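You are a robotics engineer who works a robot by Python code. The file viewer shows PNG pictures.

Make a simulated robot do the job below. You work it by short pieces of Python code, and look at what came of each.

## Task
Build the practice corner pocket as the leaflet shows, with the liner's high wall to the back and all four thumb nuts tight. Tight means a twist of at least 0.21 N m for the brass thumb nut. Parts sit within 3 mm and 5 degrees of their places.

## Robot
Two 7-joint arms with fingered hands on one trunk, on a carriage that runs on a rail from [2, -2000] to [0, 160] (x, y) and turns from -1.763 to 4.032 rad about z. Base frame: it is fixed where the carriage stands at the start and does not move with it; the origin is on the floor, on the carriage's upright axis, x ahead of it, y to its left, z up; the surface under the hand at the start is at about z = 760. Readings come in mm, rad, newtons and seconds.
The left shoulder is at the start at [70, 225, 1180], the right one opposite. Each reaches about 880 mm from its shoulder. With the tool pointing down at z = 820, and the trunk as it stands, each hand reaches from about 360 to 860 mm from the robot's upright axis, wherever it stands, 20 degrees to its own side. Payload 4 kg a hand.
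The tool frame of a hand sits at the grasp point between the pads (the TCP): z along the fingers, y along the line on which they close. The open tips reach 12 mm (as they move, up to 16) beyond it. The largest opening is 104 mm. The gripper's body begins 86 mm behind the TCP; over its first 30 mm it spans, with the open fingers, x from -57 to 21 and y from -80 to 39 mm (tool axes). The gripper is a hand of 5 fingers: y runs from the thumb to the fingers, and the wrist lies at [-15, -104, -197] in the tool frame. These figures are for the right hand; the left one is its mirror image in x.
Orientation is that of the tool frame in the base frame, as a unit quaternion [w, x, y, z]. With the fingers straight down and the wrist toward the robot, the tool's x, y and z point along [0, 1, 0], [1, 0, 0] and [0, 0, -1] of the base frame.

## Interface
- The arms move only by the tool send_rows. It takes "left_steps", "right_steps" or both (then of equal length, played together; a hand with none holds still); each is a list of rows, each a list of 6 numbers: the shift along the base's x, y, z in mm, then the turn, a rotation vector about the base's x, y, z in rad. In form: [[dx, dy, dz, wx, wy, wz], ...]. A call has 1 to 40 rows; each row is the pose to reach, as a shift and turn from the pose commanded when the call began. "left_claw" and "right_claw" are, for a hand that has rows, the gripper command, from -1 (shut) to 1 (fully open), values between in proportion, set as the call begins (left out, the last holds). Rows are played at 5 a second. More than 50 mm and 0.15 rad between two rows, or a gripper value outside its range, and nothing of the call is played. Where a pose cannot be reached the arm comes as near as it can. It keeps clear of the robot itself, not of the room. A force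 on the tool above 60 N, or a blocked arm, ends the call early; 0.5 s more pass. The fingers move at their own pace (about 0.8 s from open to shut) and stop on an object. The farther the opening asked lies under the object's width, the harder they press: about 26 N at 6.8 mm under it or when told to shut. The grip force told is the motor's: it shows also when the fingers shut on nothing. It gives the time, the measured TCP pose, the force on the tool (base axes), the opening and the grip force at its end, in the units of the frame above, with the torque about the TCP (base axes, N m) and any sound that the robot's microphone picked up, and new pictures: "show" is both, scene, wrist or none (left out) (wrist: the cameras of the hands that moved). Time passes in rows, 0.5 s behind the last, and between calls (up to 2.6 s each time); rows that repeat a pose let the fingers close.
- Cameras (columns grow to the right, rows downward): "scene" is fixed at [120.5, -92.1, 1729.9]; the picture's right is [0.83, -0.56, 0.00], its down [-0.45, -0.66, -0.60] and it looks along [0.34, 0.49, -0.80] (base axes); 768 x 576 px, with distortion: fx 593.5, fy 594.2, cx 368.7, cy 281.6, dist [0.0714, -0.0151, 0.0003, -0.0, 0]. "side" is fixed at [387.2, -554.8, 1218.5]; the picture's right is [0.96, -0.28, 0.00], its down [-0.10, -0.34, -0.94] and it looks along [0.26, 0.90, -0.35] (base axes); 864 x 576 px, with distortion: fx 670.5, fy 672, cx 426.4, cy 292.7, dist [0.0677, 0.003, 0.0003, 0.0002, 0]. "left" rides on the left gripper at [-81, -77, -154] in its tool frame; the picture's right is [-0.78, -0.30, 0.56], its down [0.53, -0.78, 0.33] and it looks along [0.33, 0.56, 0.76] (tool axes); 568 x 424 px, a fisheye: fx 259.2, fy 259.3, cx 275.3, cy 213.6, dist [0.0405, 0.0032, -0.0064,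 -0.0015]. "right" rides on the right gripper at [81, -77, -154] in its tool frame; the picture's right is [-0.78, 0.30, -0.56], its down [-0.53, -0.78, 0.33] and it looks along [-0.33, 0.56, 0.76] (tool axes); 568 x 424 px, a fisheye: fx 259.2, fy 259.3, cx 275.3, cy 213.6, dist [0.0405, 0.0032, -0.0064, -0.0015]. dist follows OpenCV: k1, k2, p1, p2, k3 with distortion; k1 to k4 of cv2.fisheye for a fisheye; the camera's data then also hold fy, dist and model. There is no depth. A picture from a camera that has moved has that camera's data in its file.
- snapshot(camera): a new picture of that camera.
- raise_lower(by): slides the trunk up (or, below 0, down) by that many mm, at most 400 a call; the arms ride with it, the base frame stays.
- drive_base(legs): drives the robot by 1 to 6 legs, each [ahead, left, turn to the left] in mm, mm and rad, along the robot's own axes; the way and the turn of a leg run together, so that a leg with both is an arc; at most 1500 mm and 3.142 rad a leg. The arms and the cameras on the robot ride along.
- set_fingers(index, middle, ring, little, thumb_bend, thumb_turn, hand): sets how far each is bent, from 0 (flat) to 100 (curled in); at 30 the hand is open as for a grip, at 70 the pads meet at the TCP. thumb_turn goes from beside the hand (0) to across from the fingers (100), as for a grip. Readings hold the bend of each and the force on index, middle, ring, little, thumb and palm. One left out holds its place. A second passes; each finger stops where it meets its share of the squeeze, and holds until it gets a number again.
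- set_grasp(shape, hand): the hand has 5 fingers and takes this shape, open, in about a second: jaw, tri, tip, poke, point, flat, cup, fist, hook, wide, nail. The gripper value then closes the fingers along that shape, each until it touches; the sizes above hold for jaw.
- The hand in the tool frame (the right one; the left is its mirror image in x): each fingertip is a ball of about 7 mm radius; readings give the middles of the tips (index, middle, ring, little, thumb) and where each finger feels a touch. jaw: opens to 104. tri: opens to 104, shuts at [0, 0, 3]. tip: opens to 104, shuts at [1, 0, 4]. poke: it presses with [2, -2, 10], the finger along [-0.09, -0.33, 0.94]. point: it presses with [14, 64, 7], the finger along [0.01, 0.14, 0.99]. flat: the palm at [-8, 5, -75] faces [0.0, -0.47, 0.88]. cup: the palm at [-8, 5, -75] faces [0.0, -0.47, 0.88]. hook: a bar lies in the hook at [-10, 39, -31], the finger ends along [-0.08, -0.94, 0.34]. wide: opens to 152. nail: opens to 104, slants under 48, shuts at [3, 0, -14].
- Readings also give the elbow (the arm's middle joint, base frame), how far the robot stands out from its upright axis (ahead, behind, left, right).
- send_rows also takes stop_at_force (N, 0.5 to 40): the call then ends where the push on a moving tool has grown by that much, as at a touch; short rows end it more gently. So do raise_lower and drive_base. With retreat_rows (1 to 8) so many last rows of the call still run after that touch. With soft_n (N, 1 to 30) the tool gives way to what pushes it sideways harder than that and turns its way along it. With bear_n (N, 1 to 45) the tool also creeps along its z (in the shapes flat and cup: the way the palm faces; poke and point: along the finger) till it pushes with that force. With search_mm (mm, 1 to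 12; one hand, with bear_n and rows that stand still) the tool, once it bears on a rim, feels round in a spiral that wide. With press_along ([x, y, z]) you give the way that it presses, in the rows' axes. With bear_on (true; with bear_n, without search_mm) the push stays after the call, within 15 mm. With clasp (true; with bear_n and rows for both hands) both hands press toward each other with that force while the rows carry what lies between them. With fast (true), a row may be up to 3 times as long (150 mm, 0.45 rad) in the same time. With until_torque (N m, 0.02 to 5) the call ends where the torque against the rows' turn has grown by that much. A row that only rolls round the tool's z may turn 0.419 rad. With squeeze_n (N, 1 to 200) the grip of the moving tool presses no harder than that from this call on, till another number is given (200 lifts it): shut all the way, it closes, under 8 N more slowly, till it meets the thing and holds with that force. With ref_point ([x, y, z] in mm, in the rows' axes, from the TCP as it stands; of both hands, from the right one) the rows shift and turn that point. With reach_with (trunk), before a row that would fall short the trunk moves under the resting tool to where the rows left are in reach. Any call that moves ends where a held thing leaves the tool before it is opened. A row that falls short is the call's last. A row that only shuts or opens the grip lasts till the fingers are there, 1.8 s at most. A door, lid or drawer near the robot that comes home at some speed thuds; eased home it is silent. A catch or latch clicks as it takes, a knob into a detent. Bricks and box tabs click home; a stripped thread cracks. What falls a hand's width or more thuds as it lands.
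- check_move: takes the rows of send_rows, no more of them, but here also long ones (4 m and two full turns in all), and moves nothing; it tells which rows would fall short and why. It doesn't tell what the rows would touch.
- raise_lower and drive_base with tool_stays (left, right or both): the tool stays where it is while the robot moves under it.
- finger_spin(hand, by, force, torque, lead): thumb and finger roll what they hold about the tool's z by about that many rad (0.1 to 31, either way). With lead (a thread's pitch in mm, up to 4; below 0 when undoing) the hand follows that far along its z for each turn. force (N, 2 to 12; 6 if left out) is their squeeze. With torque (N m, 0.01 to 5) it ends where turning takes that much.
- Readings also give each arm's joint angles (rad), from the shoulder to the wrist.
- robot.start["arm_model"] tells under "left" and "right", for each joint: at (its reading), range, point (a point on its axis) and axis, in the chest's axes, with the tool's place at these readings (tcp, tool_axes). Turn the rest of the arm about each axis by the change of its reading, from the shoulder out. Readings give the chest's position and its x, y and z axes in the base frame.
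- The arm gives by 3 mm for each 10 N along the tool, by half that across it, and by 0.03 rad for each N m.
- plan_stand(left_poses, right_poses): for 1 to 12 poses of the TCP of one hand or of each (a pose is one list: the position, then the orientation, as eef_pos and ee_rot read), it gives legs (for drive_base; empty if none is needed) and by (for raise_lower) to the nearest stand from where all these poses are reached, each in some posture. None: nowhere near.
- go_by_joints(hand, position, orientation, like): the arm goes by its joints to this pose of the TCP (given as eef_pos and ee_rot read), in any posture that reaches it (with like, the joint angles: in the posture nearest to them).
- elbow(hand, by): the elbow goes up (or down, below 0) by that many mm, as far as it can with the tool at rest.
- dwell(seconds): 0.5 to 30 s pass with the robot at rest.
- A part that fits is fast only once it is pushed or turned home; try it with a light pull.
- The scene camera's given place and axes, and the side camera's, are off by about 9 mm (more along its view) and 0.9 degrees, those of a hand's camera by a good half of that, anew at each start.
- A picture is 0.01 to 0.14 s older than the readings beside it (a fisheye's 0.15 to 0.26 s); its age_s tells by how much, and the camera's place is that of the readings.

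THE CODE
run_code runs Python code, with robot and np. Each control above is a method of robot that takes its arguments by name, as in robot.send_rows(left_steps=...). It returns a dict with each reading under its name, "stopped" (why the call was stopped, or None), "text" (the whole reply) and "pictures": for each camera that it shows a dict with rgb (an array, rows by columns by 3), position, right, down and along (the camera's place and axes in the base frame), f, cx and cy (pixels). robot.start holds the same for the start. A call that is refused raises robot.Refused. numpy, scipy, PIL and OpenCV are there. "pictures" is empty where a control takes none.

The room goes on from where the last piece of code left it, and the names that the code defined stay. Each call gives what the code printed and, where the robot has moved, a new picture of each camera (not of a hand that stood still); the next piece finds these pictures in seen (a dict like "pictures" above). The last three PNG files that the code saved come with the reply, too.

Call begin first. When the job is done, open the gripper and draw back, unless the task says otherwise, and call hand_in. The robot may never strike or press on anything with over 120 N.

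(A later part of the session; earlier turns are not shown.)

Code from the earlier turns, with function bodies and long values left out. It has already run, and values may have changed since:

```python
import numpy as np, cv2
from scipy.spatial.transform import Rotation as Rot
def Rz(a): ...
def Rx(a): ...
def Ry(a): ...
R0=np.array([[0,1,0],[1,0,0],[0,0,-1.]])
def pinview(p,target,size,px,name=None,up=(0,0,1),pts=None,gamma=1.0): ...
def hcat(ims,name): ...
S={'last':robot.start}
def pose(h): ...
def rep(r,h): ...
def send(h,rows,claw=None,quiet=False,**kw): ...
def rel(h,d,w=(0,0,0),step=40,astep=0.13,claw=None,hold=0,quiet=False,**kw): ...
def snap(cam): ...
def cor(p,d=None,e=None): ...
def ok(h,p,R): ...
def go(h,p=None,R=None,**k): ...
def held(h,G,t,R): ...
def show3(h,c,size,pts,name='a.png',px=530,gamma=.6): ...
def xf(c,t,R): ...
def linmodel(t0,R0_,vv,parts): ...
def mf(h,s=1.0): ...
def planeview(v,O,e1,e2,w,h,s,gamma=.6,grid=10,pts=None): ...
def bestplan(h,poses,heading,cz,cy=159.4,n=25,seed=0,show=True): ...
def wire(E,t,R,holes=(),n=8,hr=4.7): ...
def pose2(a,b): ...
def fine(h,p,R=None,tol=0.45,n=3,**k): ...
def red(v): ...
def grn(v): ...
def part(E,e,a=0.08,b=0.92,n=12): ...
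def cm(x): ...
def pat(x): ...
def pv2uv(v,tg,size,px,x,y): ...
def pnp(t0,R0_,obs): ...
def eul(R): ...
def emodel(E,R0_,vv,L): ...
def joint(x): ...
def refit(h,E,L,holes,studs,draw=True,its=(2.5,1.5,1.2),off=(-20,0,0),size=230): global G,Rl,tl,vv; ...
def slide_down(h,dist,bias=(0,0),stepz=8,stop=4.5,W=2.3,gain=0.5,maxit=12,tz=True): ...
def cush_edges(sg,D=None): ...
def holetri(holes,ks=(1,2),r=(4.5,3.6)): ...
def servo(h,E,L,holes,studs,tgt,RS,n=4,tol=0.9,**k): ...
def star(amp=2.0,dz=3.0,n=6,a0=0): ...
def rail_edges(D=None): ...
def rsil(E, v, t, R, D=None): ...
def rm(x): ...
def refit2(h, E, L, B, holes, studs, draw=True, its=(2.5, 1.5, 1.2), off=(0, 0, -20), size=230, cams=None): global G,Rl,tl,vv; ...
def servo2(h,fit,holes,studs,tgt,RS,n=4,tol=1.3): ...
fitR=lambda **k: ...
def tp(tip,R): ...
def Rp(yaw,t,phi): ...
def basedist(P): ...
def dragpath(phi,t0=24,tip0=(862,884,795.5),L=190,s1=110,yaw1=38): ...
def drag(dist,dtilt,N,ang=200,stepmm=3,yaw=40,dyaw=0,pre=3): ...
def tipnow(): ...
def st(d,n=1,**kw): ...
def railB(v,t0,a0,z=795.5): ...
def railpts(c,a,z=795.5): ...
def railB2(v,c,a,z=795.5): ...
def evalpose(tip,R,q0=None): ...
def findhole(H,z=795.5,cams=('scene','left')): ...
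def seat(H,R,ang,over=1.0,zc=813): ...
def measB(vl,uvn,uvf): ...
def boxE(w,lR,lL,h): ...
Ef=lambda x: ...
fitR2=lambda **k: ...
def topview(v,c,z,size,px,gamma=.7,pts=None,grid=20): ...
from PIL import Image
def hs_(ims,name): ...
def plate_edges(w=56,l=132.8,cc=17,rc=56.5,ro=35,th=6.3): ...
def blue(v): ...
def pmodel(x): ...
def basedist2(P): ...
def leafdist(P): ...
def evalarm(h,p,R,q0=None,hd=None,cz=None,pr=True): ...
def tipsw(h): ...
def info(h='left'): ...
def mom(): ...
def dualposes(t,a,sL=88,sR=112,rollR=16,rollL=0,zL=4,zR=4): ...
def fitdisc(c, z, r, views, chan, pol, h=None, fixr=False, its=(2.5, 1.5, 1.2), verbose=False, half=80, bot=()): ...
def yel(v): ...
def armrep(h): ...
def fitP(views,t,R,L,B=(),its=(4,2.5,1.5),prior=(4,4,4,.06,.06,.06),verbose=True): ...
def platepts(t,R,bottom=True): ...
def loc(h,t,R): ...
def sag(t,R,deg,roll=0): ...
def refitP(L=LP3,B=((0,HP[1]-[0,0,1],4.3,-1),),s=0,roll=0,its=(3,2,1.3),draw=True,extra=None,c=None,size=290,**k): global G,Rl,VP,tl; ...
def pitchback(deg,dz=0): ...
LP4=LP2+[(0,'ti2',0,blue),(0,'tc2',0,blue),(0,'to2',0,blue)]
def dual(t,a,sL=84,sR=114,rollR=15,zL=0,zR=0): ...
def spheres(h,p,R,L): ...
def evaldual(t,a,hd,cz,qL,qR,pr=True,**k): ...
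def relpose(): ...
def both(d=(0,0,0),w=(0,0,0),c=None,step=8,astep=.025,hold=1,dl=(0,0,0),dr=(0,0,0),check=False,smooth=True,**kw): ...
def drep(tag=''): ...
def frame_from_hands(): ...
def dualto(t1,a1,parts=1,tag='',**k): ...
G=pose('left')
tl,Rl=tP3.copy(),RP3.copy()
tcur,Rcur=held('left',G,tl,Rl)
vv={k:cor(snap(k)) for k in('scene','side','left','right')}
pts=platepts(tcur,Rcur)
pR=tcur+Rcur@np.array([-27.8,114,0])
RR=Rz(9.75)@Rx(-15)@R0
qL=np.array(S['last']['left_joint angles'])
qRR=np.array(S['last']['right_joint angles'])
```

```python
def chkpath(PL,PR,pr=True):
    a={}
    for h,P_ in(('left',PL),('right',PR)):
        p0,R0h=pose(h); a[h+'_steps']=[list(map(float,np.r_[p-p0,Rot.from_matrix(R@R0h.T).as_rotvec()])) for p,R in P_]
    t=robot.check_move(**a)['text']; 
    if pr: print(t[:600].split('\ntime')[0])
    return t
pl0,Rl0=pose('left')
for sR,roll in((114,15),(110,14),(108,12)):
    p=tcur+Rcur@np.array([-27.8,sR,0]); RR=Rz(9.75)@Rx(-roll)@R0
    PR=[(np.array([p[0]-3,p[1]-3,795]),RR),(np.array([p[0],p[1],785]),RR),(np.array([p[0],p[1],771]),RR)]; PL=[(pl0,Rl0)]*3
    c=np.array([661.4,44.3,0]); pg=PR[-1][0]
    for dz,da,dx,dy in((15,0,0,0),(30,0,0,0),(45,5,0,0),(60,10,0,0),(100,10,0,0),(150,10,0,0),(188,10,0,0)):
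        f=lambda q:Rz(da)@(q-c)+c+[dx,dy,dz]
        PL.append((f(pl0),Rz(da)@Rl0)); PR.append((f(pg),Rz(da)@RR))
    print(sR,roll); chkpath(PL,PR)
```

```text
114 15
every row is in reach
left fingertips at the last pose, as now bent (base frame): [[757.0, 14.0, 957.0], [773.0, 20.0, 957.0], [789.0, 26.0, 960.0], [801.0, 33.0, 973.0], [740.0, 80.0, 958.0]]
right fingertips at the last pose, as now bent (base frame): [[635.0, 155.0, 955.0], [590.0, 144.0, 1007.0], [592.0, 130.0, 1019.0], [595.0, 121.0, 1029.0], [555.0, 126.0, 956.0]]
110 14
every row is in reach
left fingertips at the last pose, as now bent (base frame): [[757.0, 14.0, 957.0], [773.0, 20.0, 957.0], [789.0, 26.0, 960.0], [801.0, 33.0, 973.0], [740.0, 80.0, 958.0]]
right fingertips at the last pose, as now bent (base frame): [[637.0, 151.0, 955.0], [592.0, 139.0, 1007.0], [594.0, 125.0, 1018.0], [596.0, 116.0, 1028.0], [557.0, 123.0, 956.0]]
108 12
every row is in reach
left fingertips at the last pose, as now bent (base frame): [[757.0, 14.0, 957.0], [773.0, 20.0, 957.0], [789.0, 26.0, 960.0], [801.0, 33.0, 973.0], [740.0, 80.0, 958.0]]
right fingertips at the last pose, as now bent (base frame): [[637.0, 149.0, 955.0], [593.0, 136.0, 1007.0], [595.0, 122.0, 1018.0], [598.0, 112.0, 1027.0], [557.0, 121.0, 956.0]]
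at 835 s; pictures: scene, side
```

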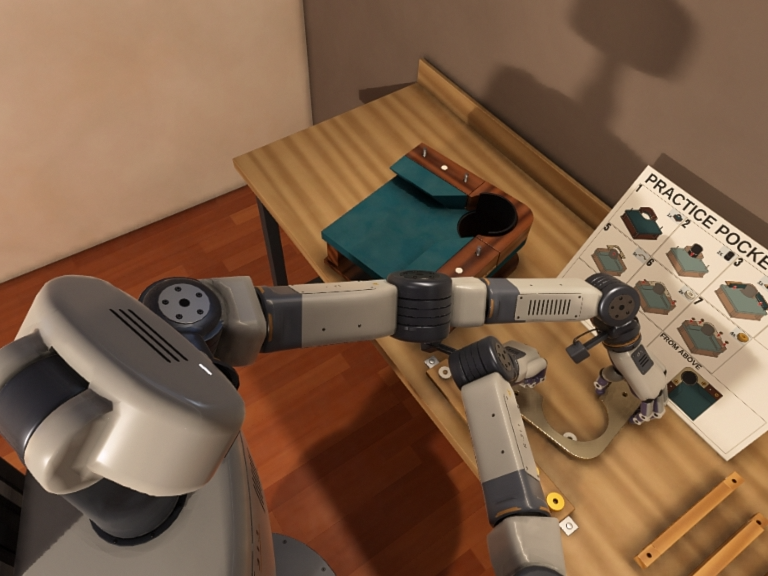

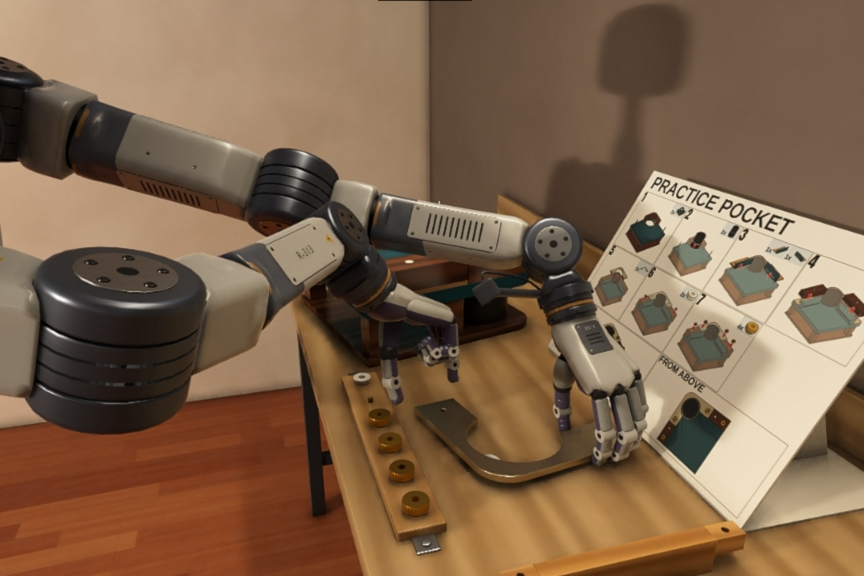

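```python
sRg=112
pR=tcur+Rcur@np.array([-27.8,sRg,0]); RR=Rz(9.75)@Rx(-14)@R0
go('right',[pR[0]-4,pR[1]-3,794],RR,step=8,astep=.05,hold=1)
go('right',[pR[0],pR[1],783],RR,step=5,hold=2,stop_at_force=4)
print(tipsw('right')); rep(S['last'],'left')
vv=show3('right',pR,160,np.vstack([platepts(tcur,Rcur),tipsw('right')]))
```

```text
t=836.6 right p=[608.9 146.8 793.3] yaw,ry,rx=[  9.63   0.16 -14.42] F=[ 0.7 -0.8  0.2] T=[0.01 0.03 0.03] w=71.7 g=0.0 ff=[0.1, 0.0, 0.0, 0.0, 0.0, 0.0] stop=None
   > right joints allow a turn about the tool's z of: [0.0, -1.222]
t=837.8 right p=[616.3 149.7 783.3] yaw,ry,rx=[  9.68  -0.28 -14.05] F=[-0.2  0.2 -0.3] T=[ 0.    0.   -0.03] w=71.7 g=0.0 ff=[0.0, 0.0, 0.1, 0.0, 0.0, 0.0] stop=None
   > right joints allow a turn about the tool's z of: [0.0, -1.047]
[[657.13 155.46 780.4 ]
 [611.48 151.03 830.89]
 [611.5  138.07 842.43]
 [611.02 127.53 852.31]
 [574.27 141.64 780.01]]
t=837.8 left p=[749.4  31.2 773.5] yaw,ry,rx=[-80.13   0.     0.  ] F=[ 0.5 -0.3 -1.5] T=[-0.07 -0.02 -0.01] w=51.4 g=8.3 ff=[4.4, 2.2, 1.2, 0.0, 7.6, 0.1] stop=None
   > right joints allow a turn about the tool's z of: [0.0, -1.047]
at 838 s; pictures: scene, right, side, a.png
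```

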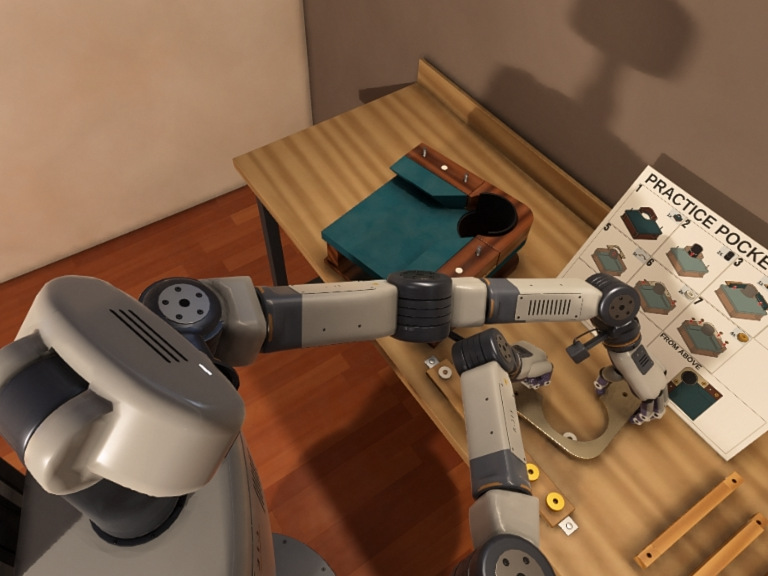

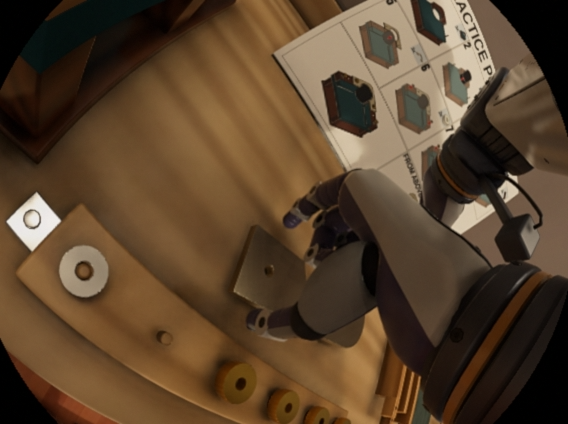

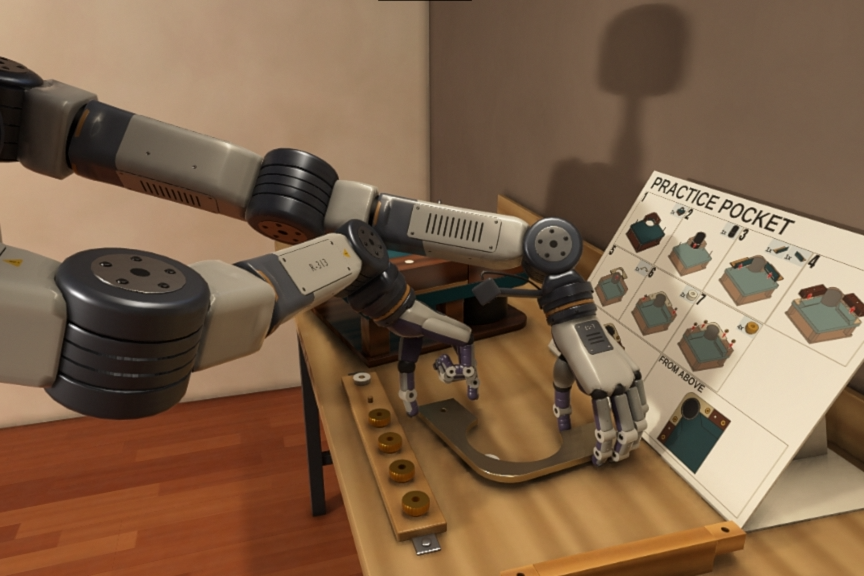

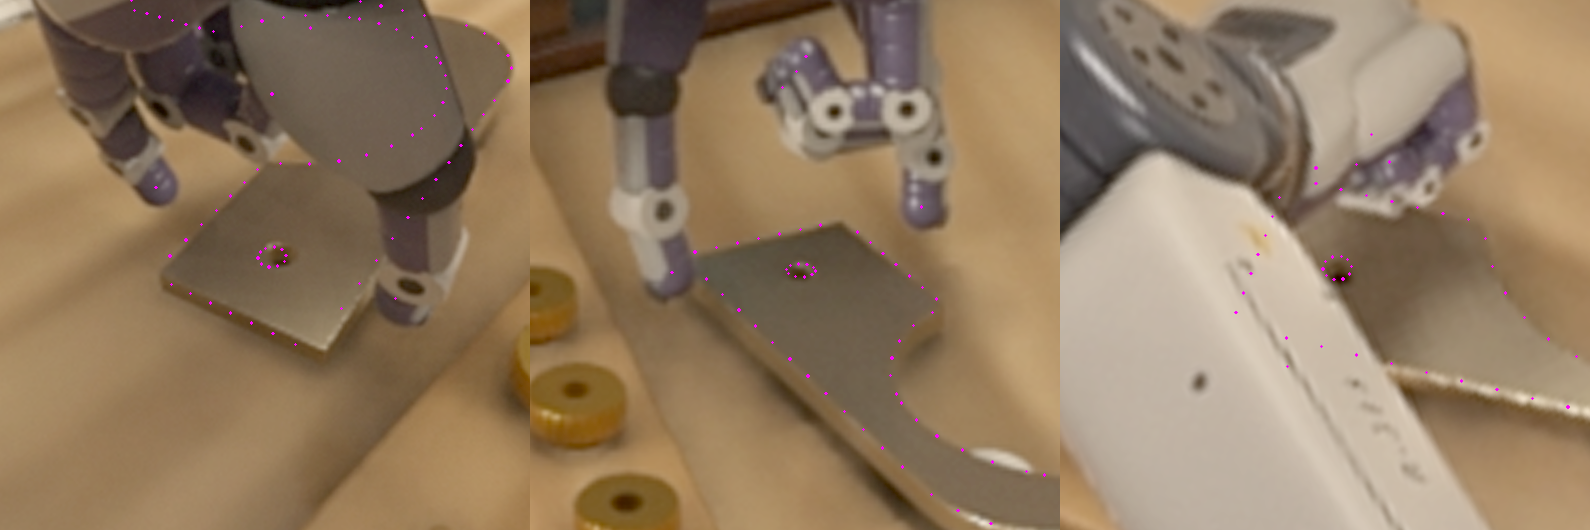

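```python
RR=Rz(9.75)@Ry(1.0)@Rx(-14)@R0
go('right',[pR[0]+.3,pR[1]-.6,775],RR,step=4,hold=1,stop_at_force=3)
r=rel('right',[0,0,-6],step=.7,stop_at_force=1.8); info('right'); print(tipsw('right')[[0,4]])
```

```text
t=839.0 right p=[615.4 149.4 774.4] yaw,ry,rx=[ 10.1    0.96 -13.53] F=[-0.2  0.3  0.8] T=[ 0.06  0.   -0.01] w=71.7 g=0.0 ff=[0.1, 0.1, 0.2, 0.0, 0.1, 0.0] stop=None
   > right joints allow a turn about the tool's z of: [0.0, -1.047]
t=840.9 right p=[616.3 149.4 772.9] yaw,ry,rx=[ 10.11   0.88 -13.62] F=[1.3 0.3 1.2] T=[ 0.06 -0.02 -0.02] w=71.2 g=0.1 ff=[0.7, 0.0, 0.1, 0.0, 0.1, 0.0] stop=stopped in row 7 (right hand): the force on the tool changed by as much as was asked; the commanded pose now lies on the row's line, as far along as the tool got
   > right joints allow a turn about the tool's z of: [0.0, -1.047]
   > stopped in row 7 (right hand): the force on the tool changed by as much as was asked; the commanded pose now lies on the row's line, as far along as the tool got
   tips [-0.4, 41.2, 3.3] [-0.1, -42.8, 3.2] touch [[3.2, 45.9, 12.6]]
[[657.01 155.47 769.15]
 [574.27 141.04 770.47]]
at 841 s; pictures: scene, right, side
```

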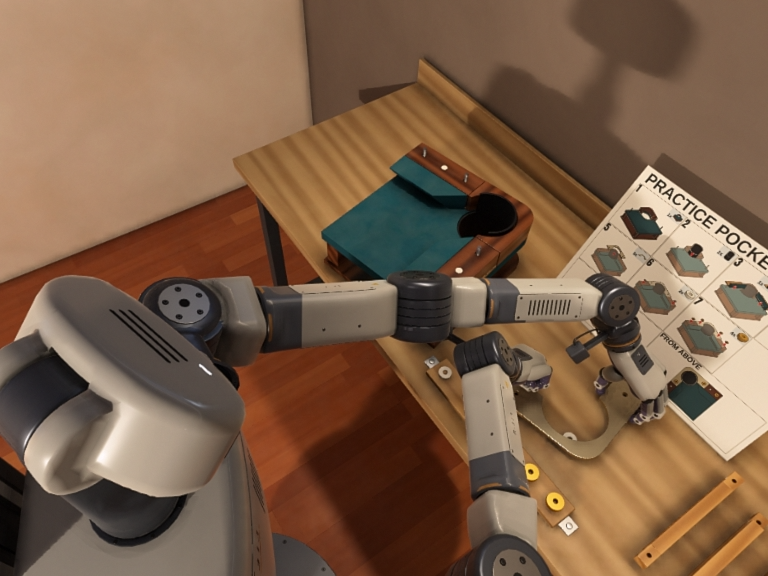

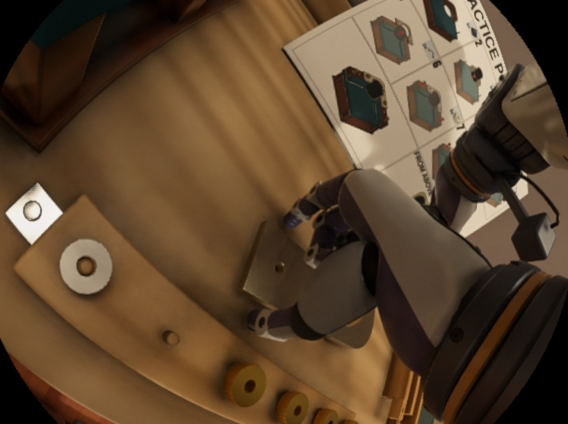

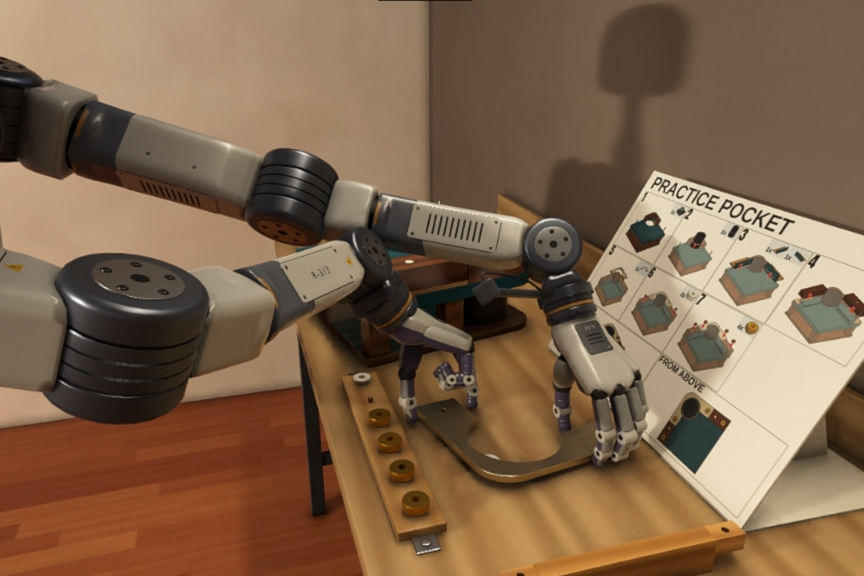

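```python
r=send('right',[[-.8,0,.3,0,0,0]]*5,claw=-.6,squeeze_n=6); info('right'); print(tipsw('right')[[0,4]]); rep(r,'left'); info('left')
def touchw(h):
    p,R=pose(h); return [(i,(R@np.array(t)+p).round(1).tolist()) for i,t in enumerate(S['last'][h+'_touch']) if t]
print(touchw('right'),touchw('left'))
vv=show3('right',pR,120,np.vstack([platepts(tcur,Rcur),tipsw('right')]))
```

```text
t=842.5 right p=[613.6 147.9 772.2] yaw,ry,rx=[ 10.11   0.88 -13.62] F=[0.6 0.4 0.3] T=[-0.02 -0.04  0.  ] w=52.9 g=6.0 ff=[7.0, 0.0, 0.0, 0.0, 5.5, 0.0] stop=None
   > right joints allow a turn about the tool's z of: [0.0, -1.047]
   tips [0.4, 33.2, 4.1] [0.0, -35.1, 3.0] touch [[0.5, 29.6, 5.2], [0.2, -28.6, 3.8]]
[[646.32 153.15 767.61]
 [579.13 141.04 769.83]]
t=842.5 left p=[749.3  31.2 773.3] yaw,ry,rx=[-80.13   0.     0.  ] F=[-0.3  0.3 -0.8] T=[ 0.   -0.03 -0.04] w=52.3 g=7.4 ff=[4.7, 1.9, 0.7, 0.1, 7.6, 0.1] stop=None
   > right joints allow a turn about the tool's z of: [0.0, -1.047]
   tips [-5.5, 32.1, 3.2] [-0.5, -34.7, 3.6] touch [[-6.0, 28.3, 4.3], [10.3, 28.3, 4.5], [28.0, 27.4, 0.0], [0.1, -29.9, 2.8]]
[(0, [642.8, 152.4, 766.6]), (4, [585.5, 142.2, 768.9])] [(0, [748.2, 2.3, 769.0]), (1, [764.3, 5.1, 768.8]), (2, [781.6, 9.0, 773.3]), (4, [744.3, 60.7, 770.5])]
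at 843 s; pictures: scene, right, side, a.png
```

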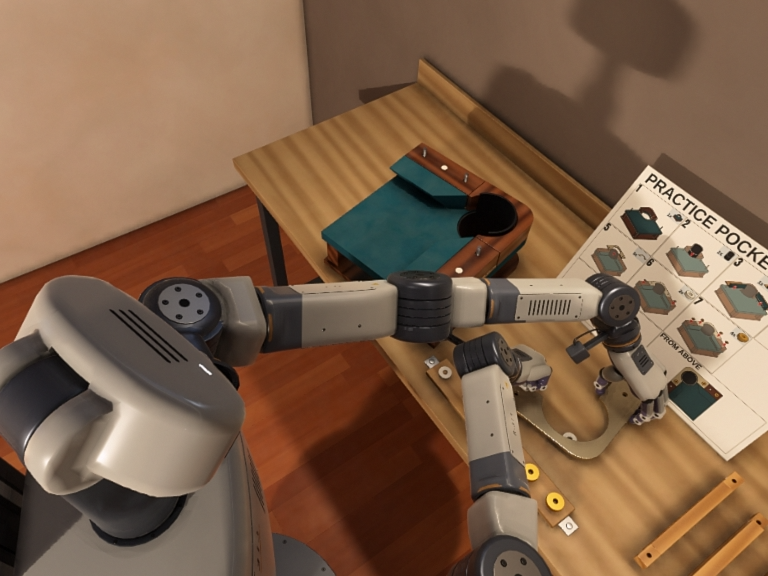

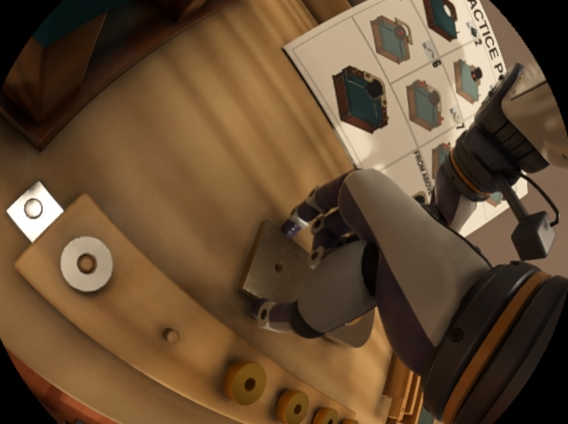

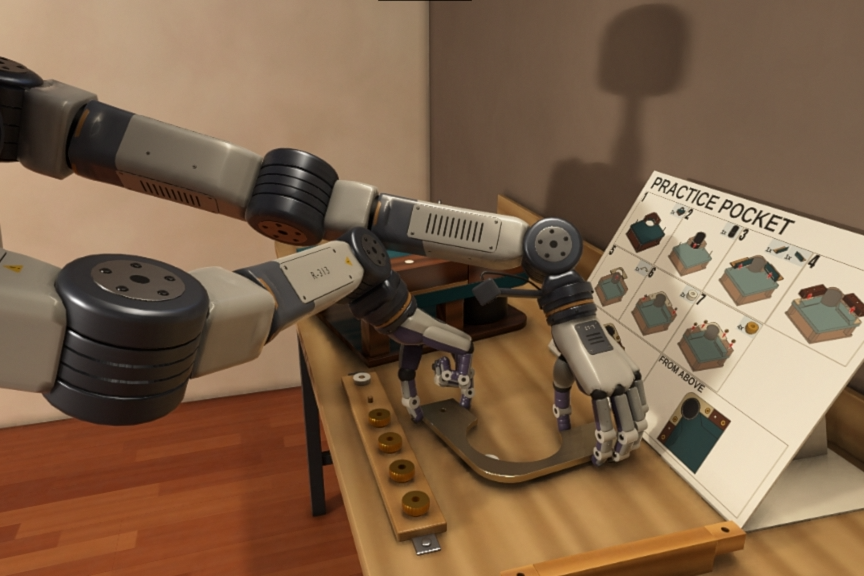

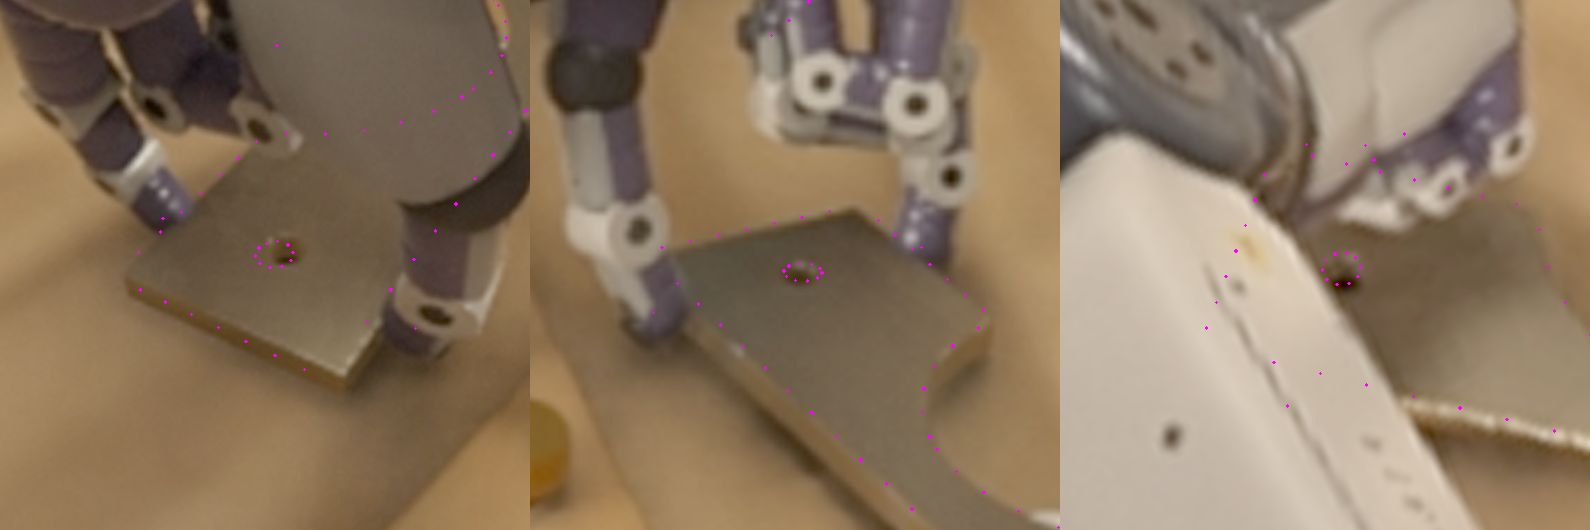

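```python
r=send('right',[[0,0,0,0,0,0]]*2,claw=-.6,squeeze_n=9,quiet=True)
GR=pose('right'); tr_,Rr_=tcur.copy(),Rcur.copy()
r=send('left',[[0,0,0,0,0,0]]*3,claw=.2); info('left')
ax=Rz(9.75)@np.array([1,0,0.]); w=ax*np.radians(3.0); c=np.array([628.5,25,768.5]); p,R=pose('right')
d=Rot.from_rotvec(w).apply(p-c)+c-p; print(d)
r=rel('right',d,w,step=1.5,hold=2); info('right')
t1,R1=held('right',GR,tr_,Rr_); print(t1,eul(R1))
vv=[cor(snap(k)) for k in('scene','side','left')]
t2,R2=fitP(vv,t1,R1,LP4)
hcat([pinview(v,t2+[20,20,0],260,530,pts=platepts(t2,R2),gamma=.6) for v in vv],'a.png')
```

```text
t=844.7 left p=[749.2  31.2 773.8] yaw,ry,rx=[-80.13   0.     0.  ] F=[ 0.1  0.1 -0.3] T=[ 0.02 -0.01 -0.02] w=62.5 g=0.1 ff=[0.1, 0.0, 0.1, 0.0, 0.0, 0.1] stop=None
   > left joints allow a turn about the tool's z of: [0.0, -0.698]
   tips [-6.0, 38.7, 3.9] [-0.1, -39.2, 2.7] touch []
[ 0.06 -0.37  6.48]
t=846.2 right p=[614.6 148.2 779.5] yaw,ry,rx=[ 10.33   1.07 -10.9 ] F=[-0.2  0.1 -0.7] T=[-0.01 -0.01  0.02] w=51.0 g=8.3 ff=[8.5, 0.0, 0.0, 0.0, 8.3, 0.0] stop=None
   > right joints allow a turn about the tool's z of: [0.175, -1.047]
   tips [0.4, 33.2, 4.1] [0.0, -35.1, 3.0] touch [[0.2, 27.7, 4.4], [0.7, -29.0, 3.0]]
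[662.81  44.36 776.46] [10.05  2.97 -0.08]
plate [662.08  43.56 775.02] eul [10.77  2.43  0.12] moved [-0.73 -0.8  -1.44] [ 0.3  -0.5   0.71] med 0.18 [(0, 'ti1', 8, -0.2), (0, 'te1', 5, 0.3), (0, 'tc1', 12, 0.4), (0, 'bo1', 18, 1.0), (1, 'ti2', 0, None), (1, 'te2', 5, -0.2), (1, 'ti1', 10, -0.6), (1, 'te1', 14, 0.1), (1, 'tc2', 12, 0.0), (1, 'tc3', 12, 0.2), (2, 'to1', 15, -0.4), (2, 'te1', 0, None), (2, 'ti1', 0, None), (2, 'tr', 6, -0.4), (0, 'ti2', 13, -0.4), (0, 'tc2', 9, 0.3), (0, 'to2', 24, -0.0)] []
at 846 s; pictures: scene, right, left, side, a.png
```

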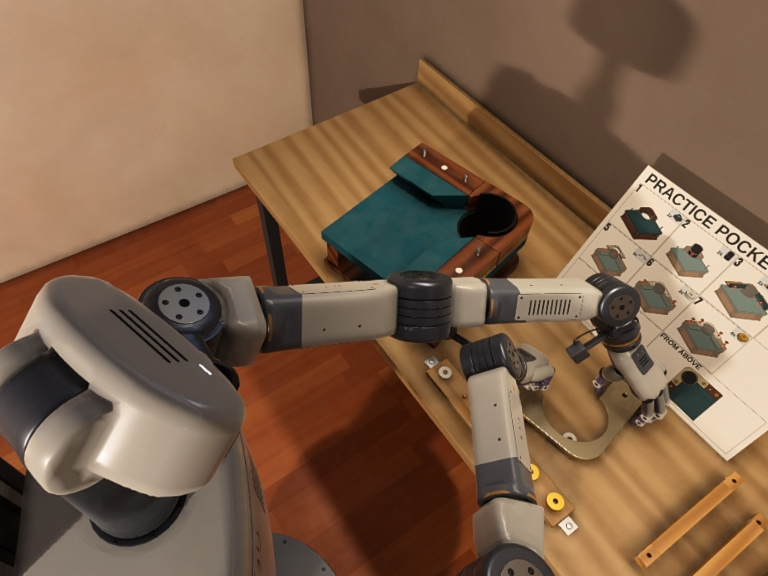

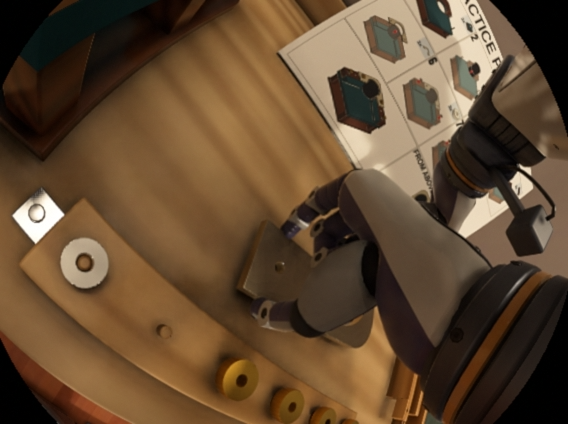

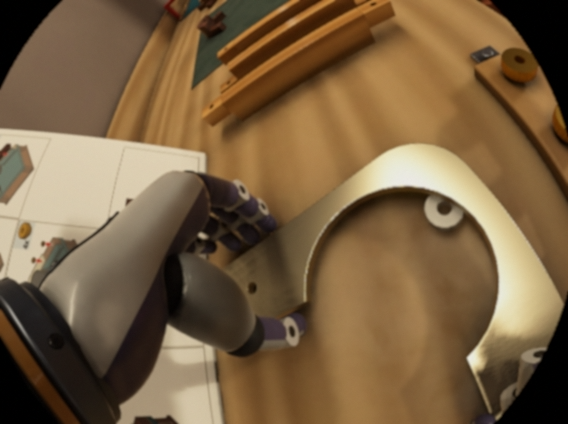

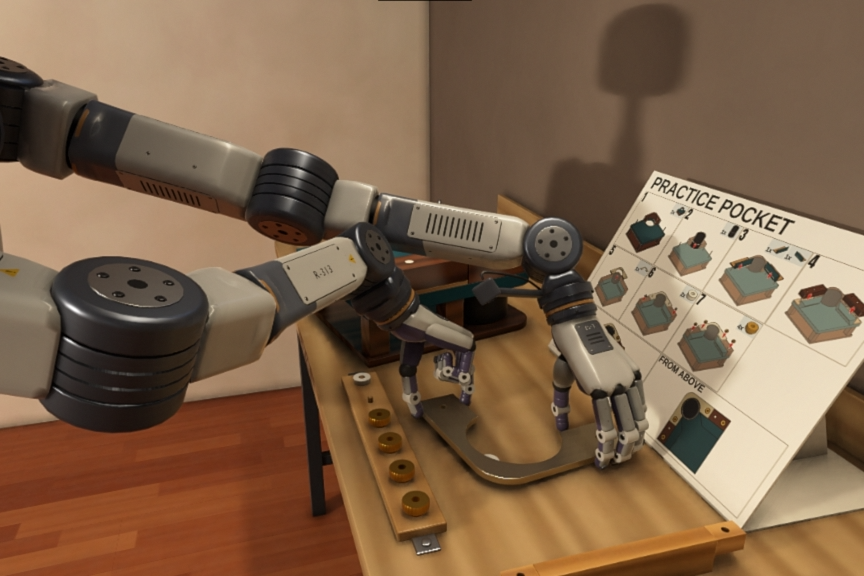

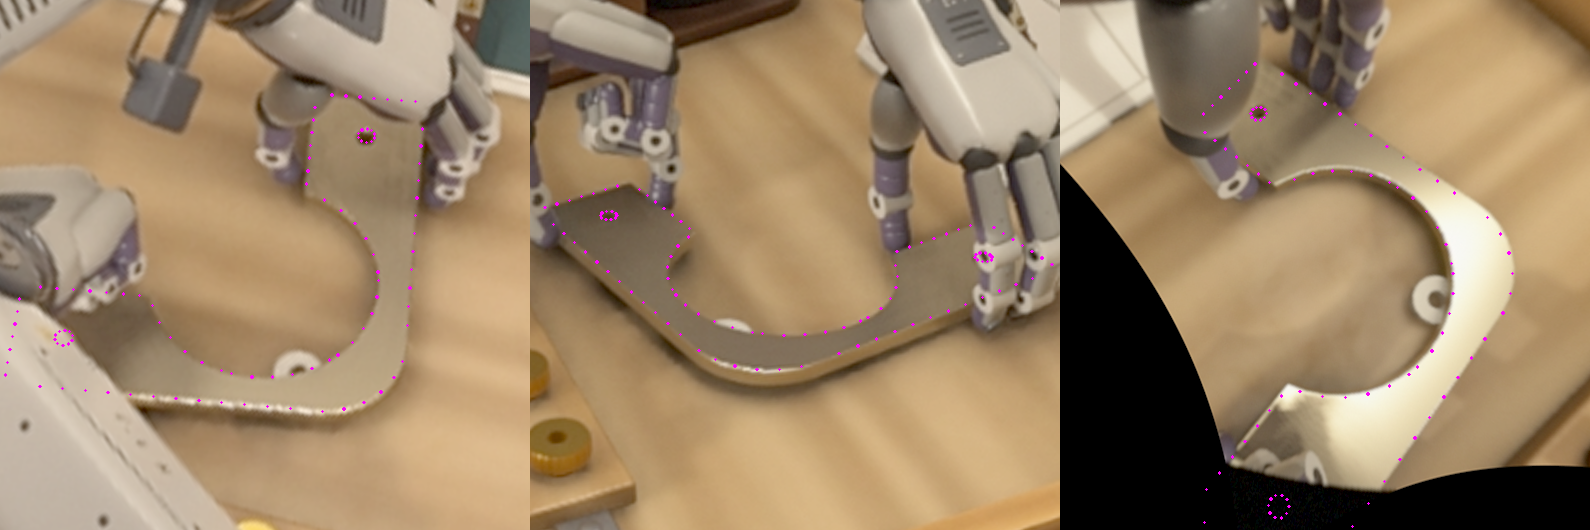

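```python
GR=pose('right'); tr_,Rr_=t2.copy(),R2.copy()
pL=t2+R2@np.array([85,-27.8,0]); print(pL)
RL=Rz(10.6)@Rx(-1.2)@Rz(-90)@R0
go('left',[pL[0],pL[1],773.8],RL,step=2,hold=1,stop_at_force=3)
r=rel('left',[0,0,-4],step=.6,stop_at_force=1.8); info('left'); print(tipsw('left'))
r=send('left',[[0,0,0,0,0,0]]*5,claw=-.6,squeeze_n=7); info('left'); print(tipsw('left')); print(touchw('left')); rep(r,'right')
```

```text
[750.7   32.12 771.36]
t=847.1 left p=[753.1  32.4 774.1] yaw,ry,rx=[-79.67  -1.27   0.  ] F=[ 0.3  0.4 -0.4] T=[0.03 0.   0.04] w=61.6 g=0.0 ff=[0.0, 0.1, 0.0, 0.0, 0.1, 0.1] stop=None
   > left joints allow a turn about the tool's z of: [0.0, -0.873]
t=848.8 left p=[751.1  32.  773.1] yaw,ry,rx=[-79.56  -1.15   0.01] F=[ 1.2 -0.3  0.5] T=[ 0.06 -0.03  0.01] w=61.6 g=0.0 ff=[0.0, 0.0, 0.0, 0.0, 0.5, 0.0] stop=stopped in row 6 (left hand): the force on the tool changed by as much as was asked; the commanded pose now lies on the row's line, as far along as the tool got
   > left joints allow a turn about the tool's z of: [0.0, -0.873]
   > stopped in row 6 (left hand): the force on the tool changed by as much as was asked; the commanded pose now lies on the row's line, as far along as the tool got
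   tips [-6.0, 38.7, 3.9] [0.2, -40.1, 2.3] touch [[-3.5, -44.1, 12.3]]
[[752.23  -7.22 769.98]
 [769.73  -2.89 769.16]
 [784.57  -1.18 773.88]
 [799.74  -0.78 785.93]
 [744.04  71.42 769.99]]
t=850.4 left p=[751.4  32.3 773.5] yaw,ry,rx=[-79.79  -1.39   0.11] F=[0.8 1.  1.4] T=[ 0.03 -0.08 -0.03] w=52.3 g=7.2 ff=[3.7, 2.2, 2.0, 0.1, 7.7, 0.0] stop=None
   > left joints allow a turn about the tool's z of: [0.0, -0.873]
   tips [-6.2, 33.1, 4.2] [0.2, -34.3, 3.5] touch [[-6.4, 27.7, 3.6], [11.4, 28.0, 4.1], [26.4, 27.2, 3.7], [0.2, -31.0, 4.3]]
[[751.19  -1.46 770.09]
 [768.09   1.17 770.13]
 [783.95   6.17 774.51]
 [798.06  11.17 787.39]
 [745.54  66.   769.17]]
[(0, [750.0, 3.8, 770.6]), (1, [767.6, 6.7, 770.1]), (2, [782.2, 10.1, 770.5]), (4, [746.1, 62.7, 768.4])]
t=850.4 right p=[614.2 148.2 779.4] yaw,ry,rx=[ 10.33   1.07 -10.9 ] F=[-0.5  0.6 -0.3] T=[0.02 0.03 0.06] w=50.9 g=9.3 ff=[8.2, 0.0, 0.0, 0.0, 9.0, 0.1] stop=None
   > left joints allow a turn about the tool's z of: [0.0, -0.873]
at 850 s; pictures: scene, left, side
```

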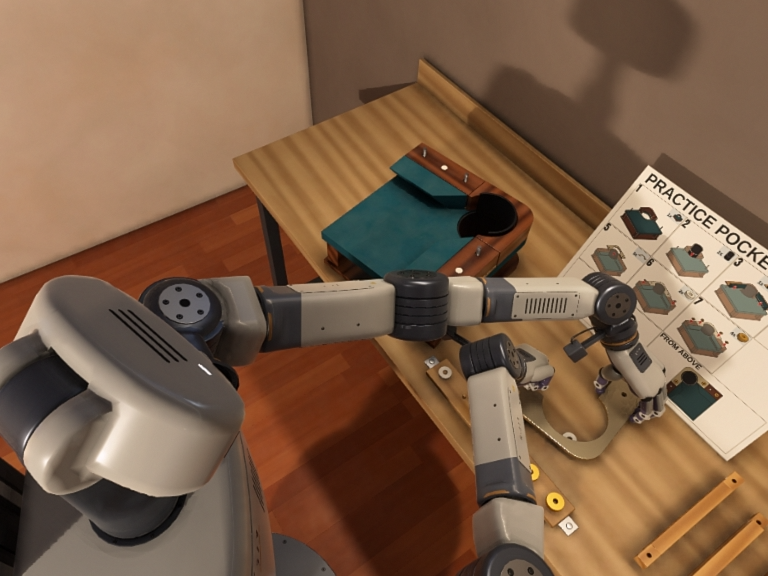

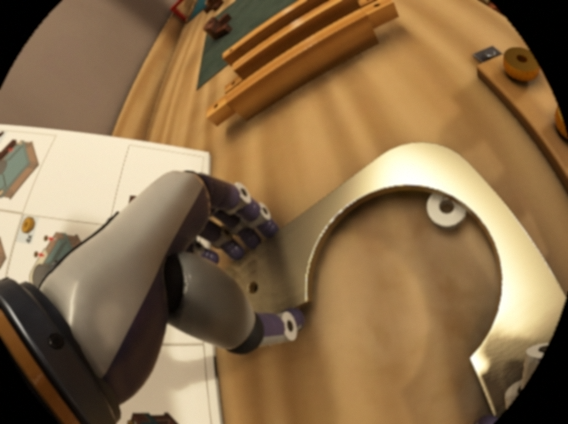

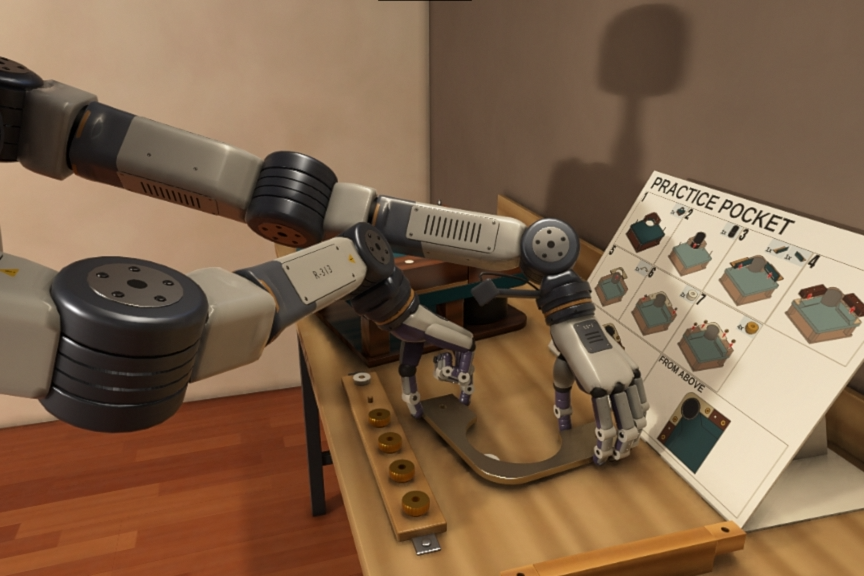

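```python
REL0=relpose()
ay=Rz(10.6)@np.array([0,1,0.]); 
r=both([0,0,0],ay*np.radians(-3.0),c=[622,31,768.5],step=1.2,hold=3); drep('lvl'); info('left'); info('right')
t1,R1=held('right',GR,tr_,Rr_); print(t1,eul(R1))
vv=[cor(snap(k)) for k in('scene','side','left')]
t2,R2=fitP(vv,t1,R1,LP4)
def depth(t,R):
    for h in('left','right'): print(h,'tips in plate frame',((tipsw(h)-t)@R).round(1)[[0,1,2,4] if h=='left' else [0,4]].tolist())
depth(t2,R2)
hcat([pinview(v,t2+[20,20,0],260,530,pts=platepts(t2,R2),gamma=.6) for v in vv],'a.png')
```

```text
lvl rel [ 1.2  0.2 -1.8] [-0.  -0.2  0.3] FL [0.74, -0.85, -1.14] FR [-0.96, 0.54, -0.49] w 52.0 50.9 g 6.7 9.5 q2,q4 [0.241, 0.564, -0.209, 1.093] cz 1132
   tips [-6.2, 33.1, 4.2] [1.0, -34.3, 3.4] touch [[-6.3, 28.7, 4.7], [11.1, 28.4, 3.9], [27.3, 28.3, 4.9], [1.1, -28.9, 3.4]]
   tips [0.4, 32.0, 3.8] [0.0, -35.1, 3.0] touch [[0.7, 27.7, 3.8], [0.3, -29.3, 3.2]]
[661.95  43.38 776.14] [10.87 -0.35  0.17]
plate [662.59  43.78 775.91] eul [11.36  0.03  0.19] moved [ 0.64  0.39 -0.23] [-0.05  0.37  0.49] med 0.12 [(0, 'ti1', 7, -0.1), (0, 'te1', 6, -0.3), (0, 'tc1', 11, 0.4), (0, 'bo1', 18, 0.7), (1, 'ti2', 9, 0.1), (1, 'te2', 6, -0.3), (1, 'ti1', 12, -0.0), (1, 'te1', 13, 0.1), (1, 'tc2', 12, 0.2), (1, 'tc3', 12, -0.0), (2, 'to1', 15, -0.3), (2, 'te1', 0, None), (2, 'ti1', 1, -2.0), (2, 'tr', 9, 0.0), (0, 'ti2', 11, -0.2), (0, 'tc2', 10, 0.5), (0, 'to2', 21, -0.0)] []
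left tips in plate frame [[78.2, -61.2, -1.9], [95.3, -61.8, -1.0], [111.5, -59.9, 4.3], [86.3, 6.1, -2.5]]
right tips in plate frame [[5.1, 110.8, 0.3], [-62.0, 111.6, -0.9]]
at 853 s; pictures: scene, left, side, a.png
```

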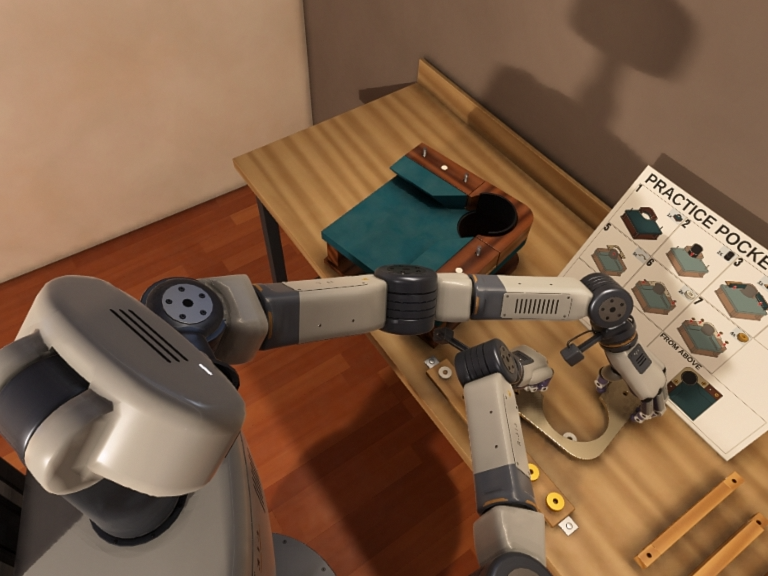

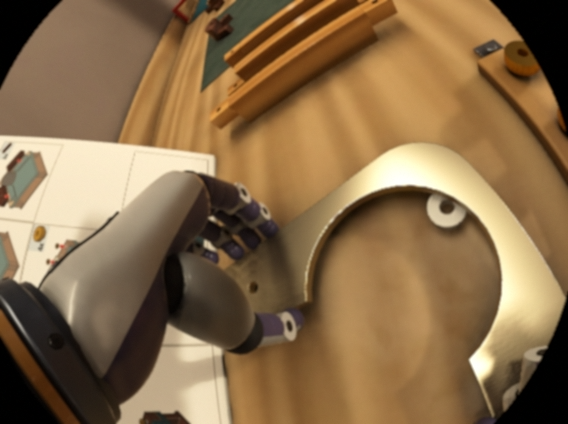

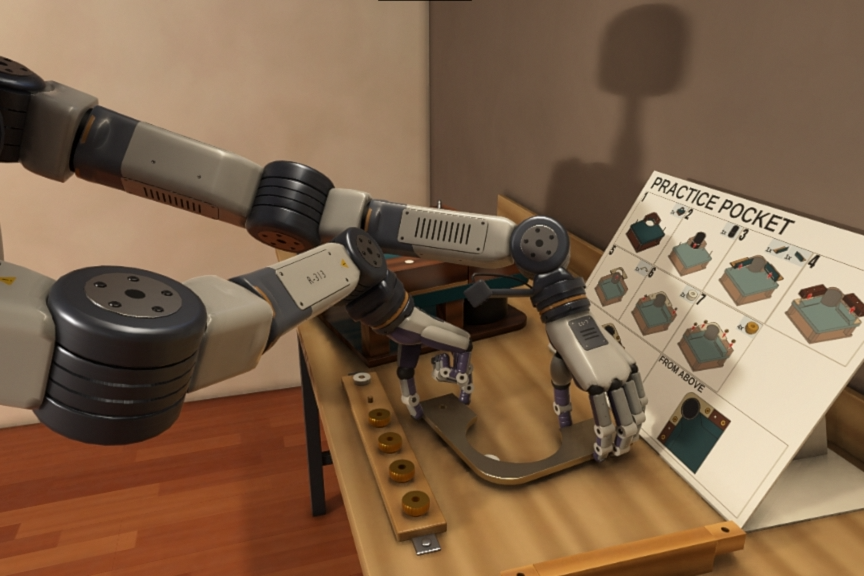

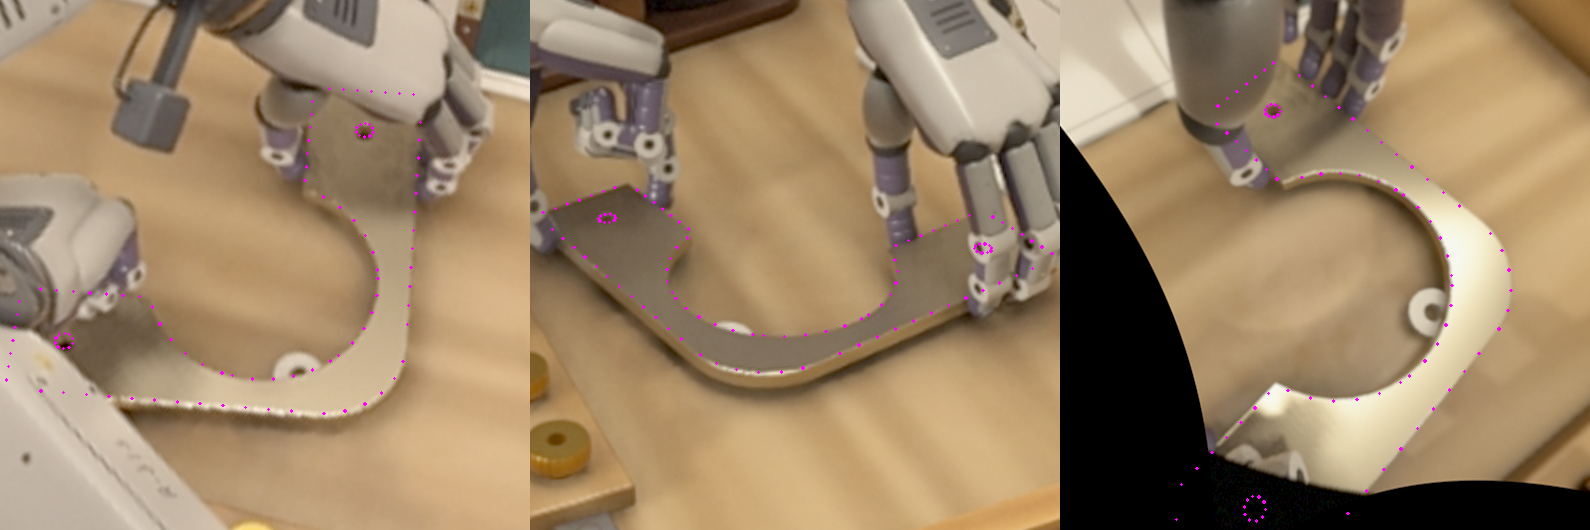

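```python
r=send('left',[[0,0,0,0,0,0]]*3,claw=-.6,squeeze_n=11); info('left')
G=pose('left'); tl,Rl=t2.copy(),R2.copy()
r=send('right',[[0,0,0,0,0,0]]*4,claw=.2); info('right'); rep(r,'left'); info('left')
vv=[cor(snap(k)) for k in('scene','side','left')]
t2,R2=fitP(vv,*held('left',G,tl,Rl),LP4); depth(t2,R2)
hcat([pinview(v,t2+[20,20,0],260,530,pts=platepts(t2,R2),gamma=.6) for v in vv],'a.png')
```

```text
t=853.2 left p=[751.1  32.8 777.6] yaw,ry,rx=[-79.59  -1.43   3.09] F=[ 0.5  0.  -1.4] T=[-0.02 -0.01 -0.02] w=50.9 g=11.5 ff=[6.0, 3.5, 1.5, 0.0, 10.3, 0.1] stop=None
   > left joints allow a turn about the tool's z of: [0.0, -0.873]
   tips [-6.2, 33.1, 4.2] [1.0, -34.3, 3.4] touch [[-5.7, 27.9, 2.8], [10.6, 28.0, 2.9], [26.8, 27.9, 4.7], [1.0, -28.3, 3.1]]
t=855.0 right p=[614.1 147.9 779.7] yaw,ry,rx=[ 10.44  -1.79 -10.76] F=[-0.3  0.1  0.1] T=[0.01 0.02 0.01] w=64.2 g=0.0 ff=[0.1, 0.0, 0.0, 0.0, 0.1, 0.1] stop=None
   > right joints allow a turn about the tool's z of: [0.349, -1.222]
   tips [0.2, 37.9, 3.8] [0.3, -38.6, 2.6] touch []
t=855.0 left p=[751.   33.  777.5] yaw,ry,rx=[-79.59  -1.55   3.08] F=[-0.2  0.4 -1.6] T=[-0.06 -0.06 -0.07] w=50.6 g=11.4 ff=[5.9, 3.5, 1.4, 0.0, 10.6, 0.0] stop=None
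   > right joints allow a turn about the tool's z of: [0.349, -1.222]
   tips [-6.2, 33.1, 4.2] [1.0, -34.3, 3.4] touch [[-5.5, 28.4, 3.8], [11.2, 27.7, 4.2], [26.7, 27.1, 5.8], [1.1, -28.6, 2.8]]
plate [662.36  43.39 776.13] eul [11.64  0.16 -0.22] moved [-0.13 -0.59  0.36] [-0.31  0.06  0.28] med 0.12 [(0, 'ti1', 10, -0.2), (0, 'te1', 5, 0.7), (0, 'tc1', 11, 0.4), (0, 'bo1', 18, 0.8), (1, 'ti2', 9, 0.0), (1, 'te2', 5, 0.0), (1, 'ti1', 13, -0.1), (1, 'te1', 14, 0.1), (1, 'tc2', 12, 0.2), (1, 'tc3', 12, -0.0), (2, 'to1', 15, -0.1), (2, 'te1', 0, None), (2, 'ti1', 0, None), (2, 'tr', 8, -0.4), (0, 'ti2', 11, -0.2), (0, 'tc2', 10, 0.4), (0, 'to2', 21, 0.0)] []
left tips in plate frame [[78.0, -61.1, -2.3], [95.1, -61.9, -1.3], [111.1, -58.7, 3.8], [86.6, 6.1, -2.6]]
right tips in plate frame [[11.8, 110.8, 1.4], [-64.7, 112.7, -0.0]]
at 855 s; pictures: scene, right, side, a.png
```

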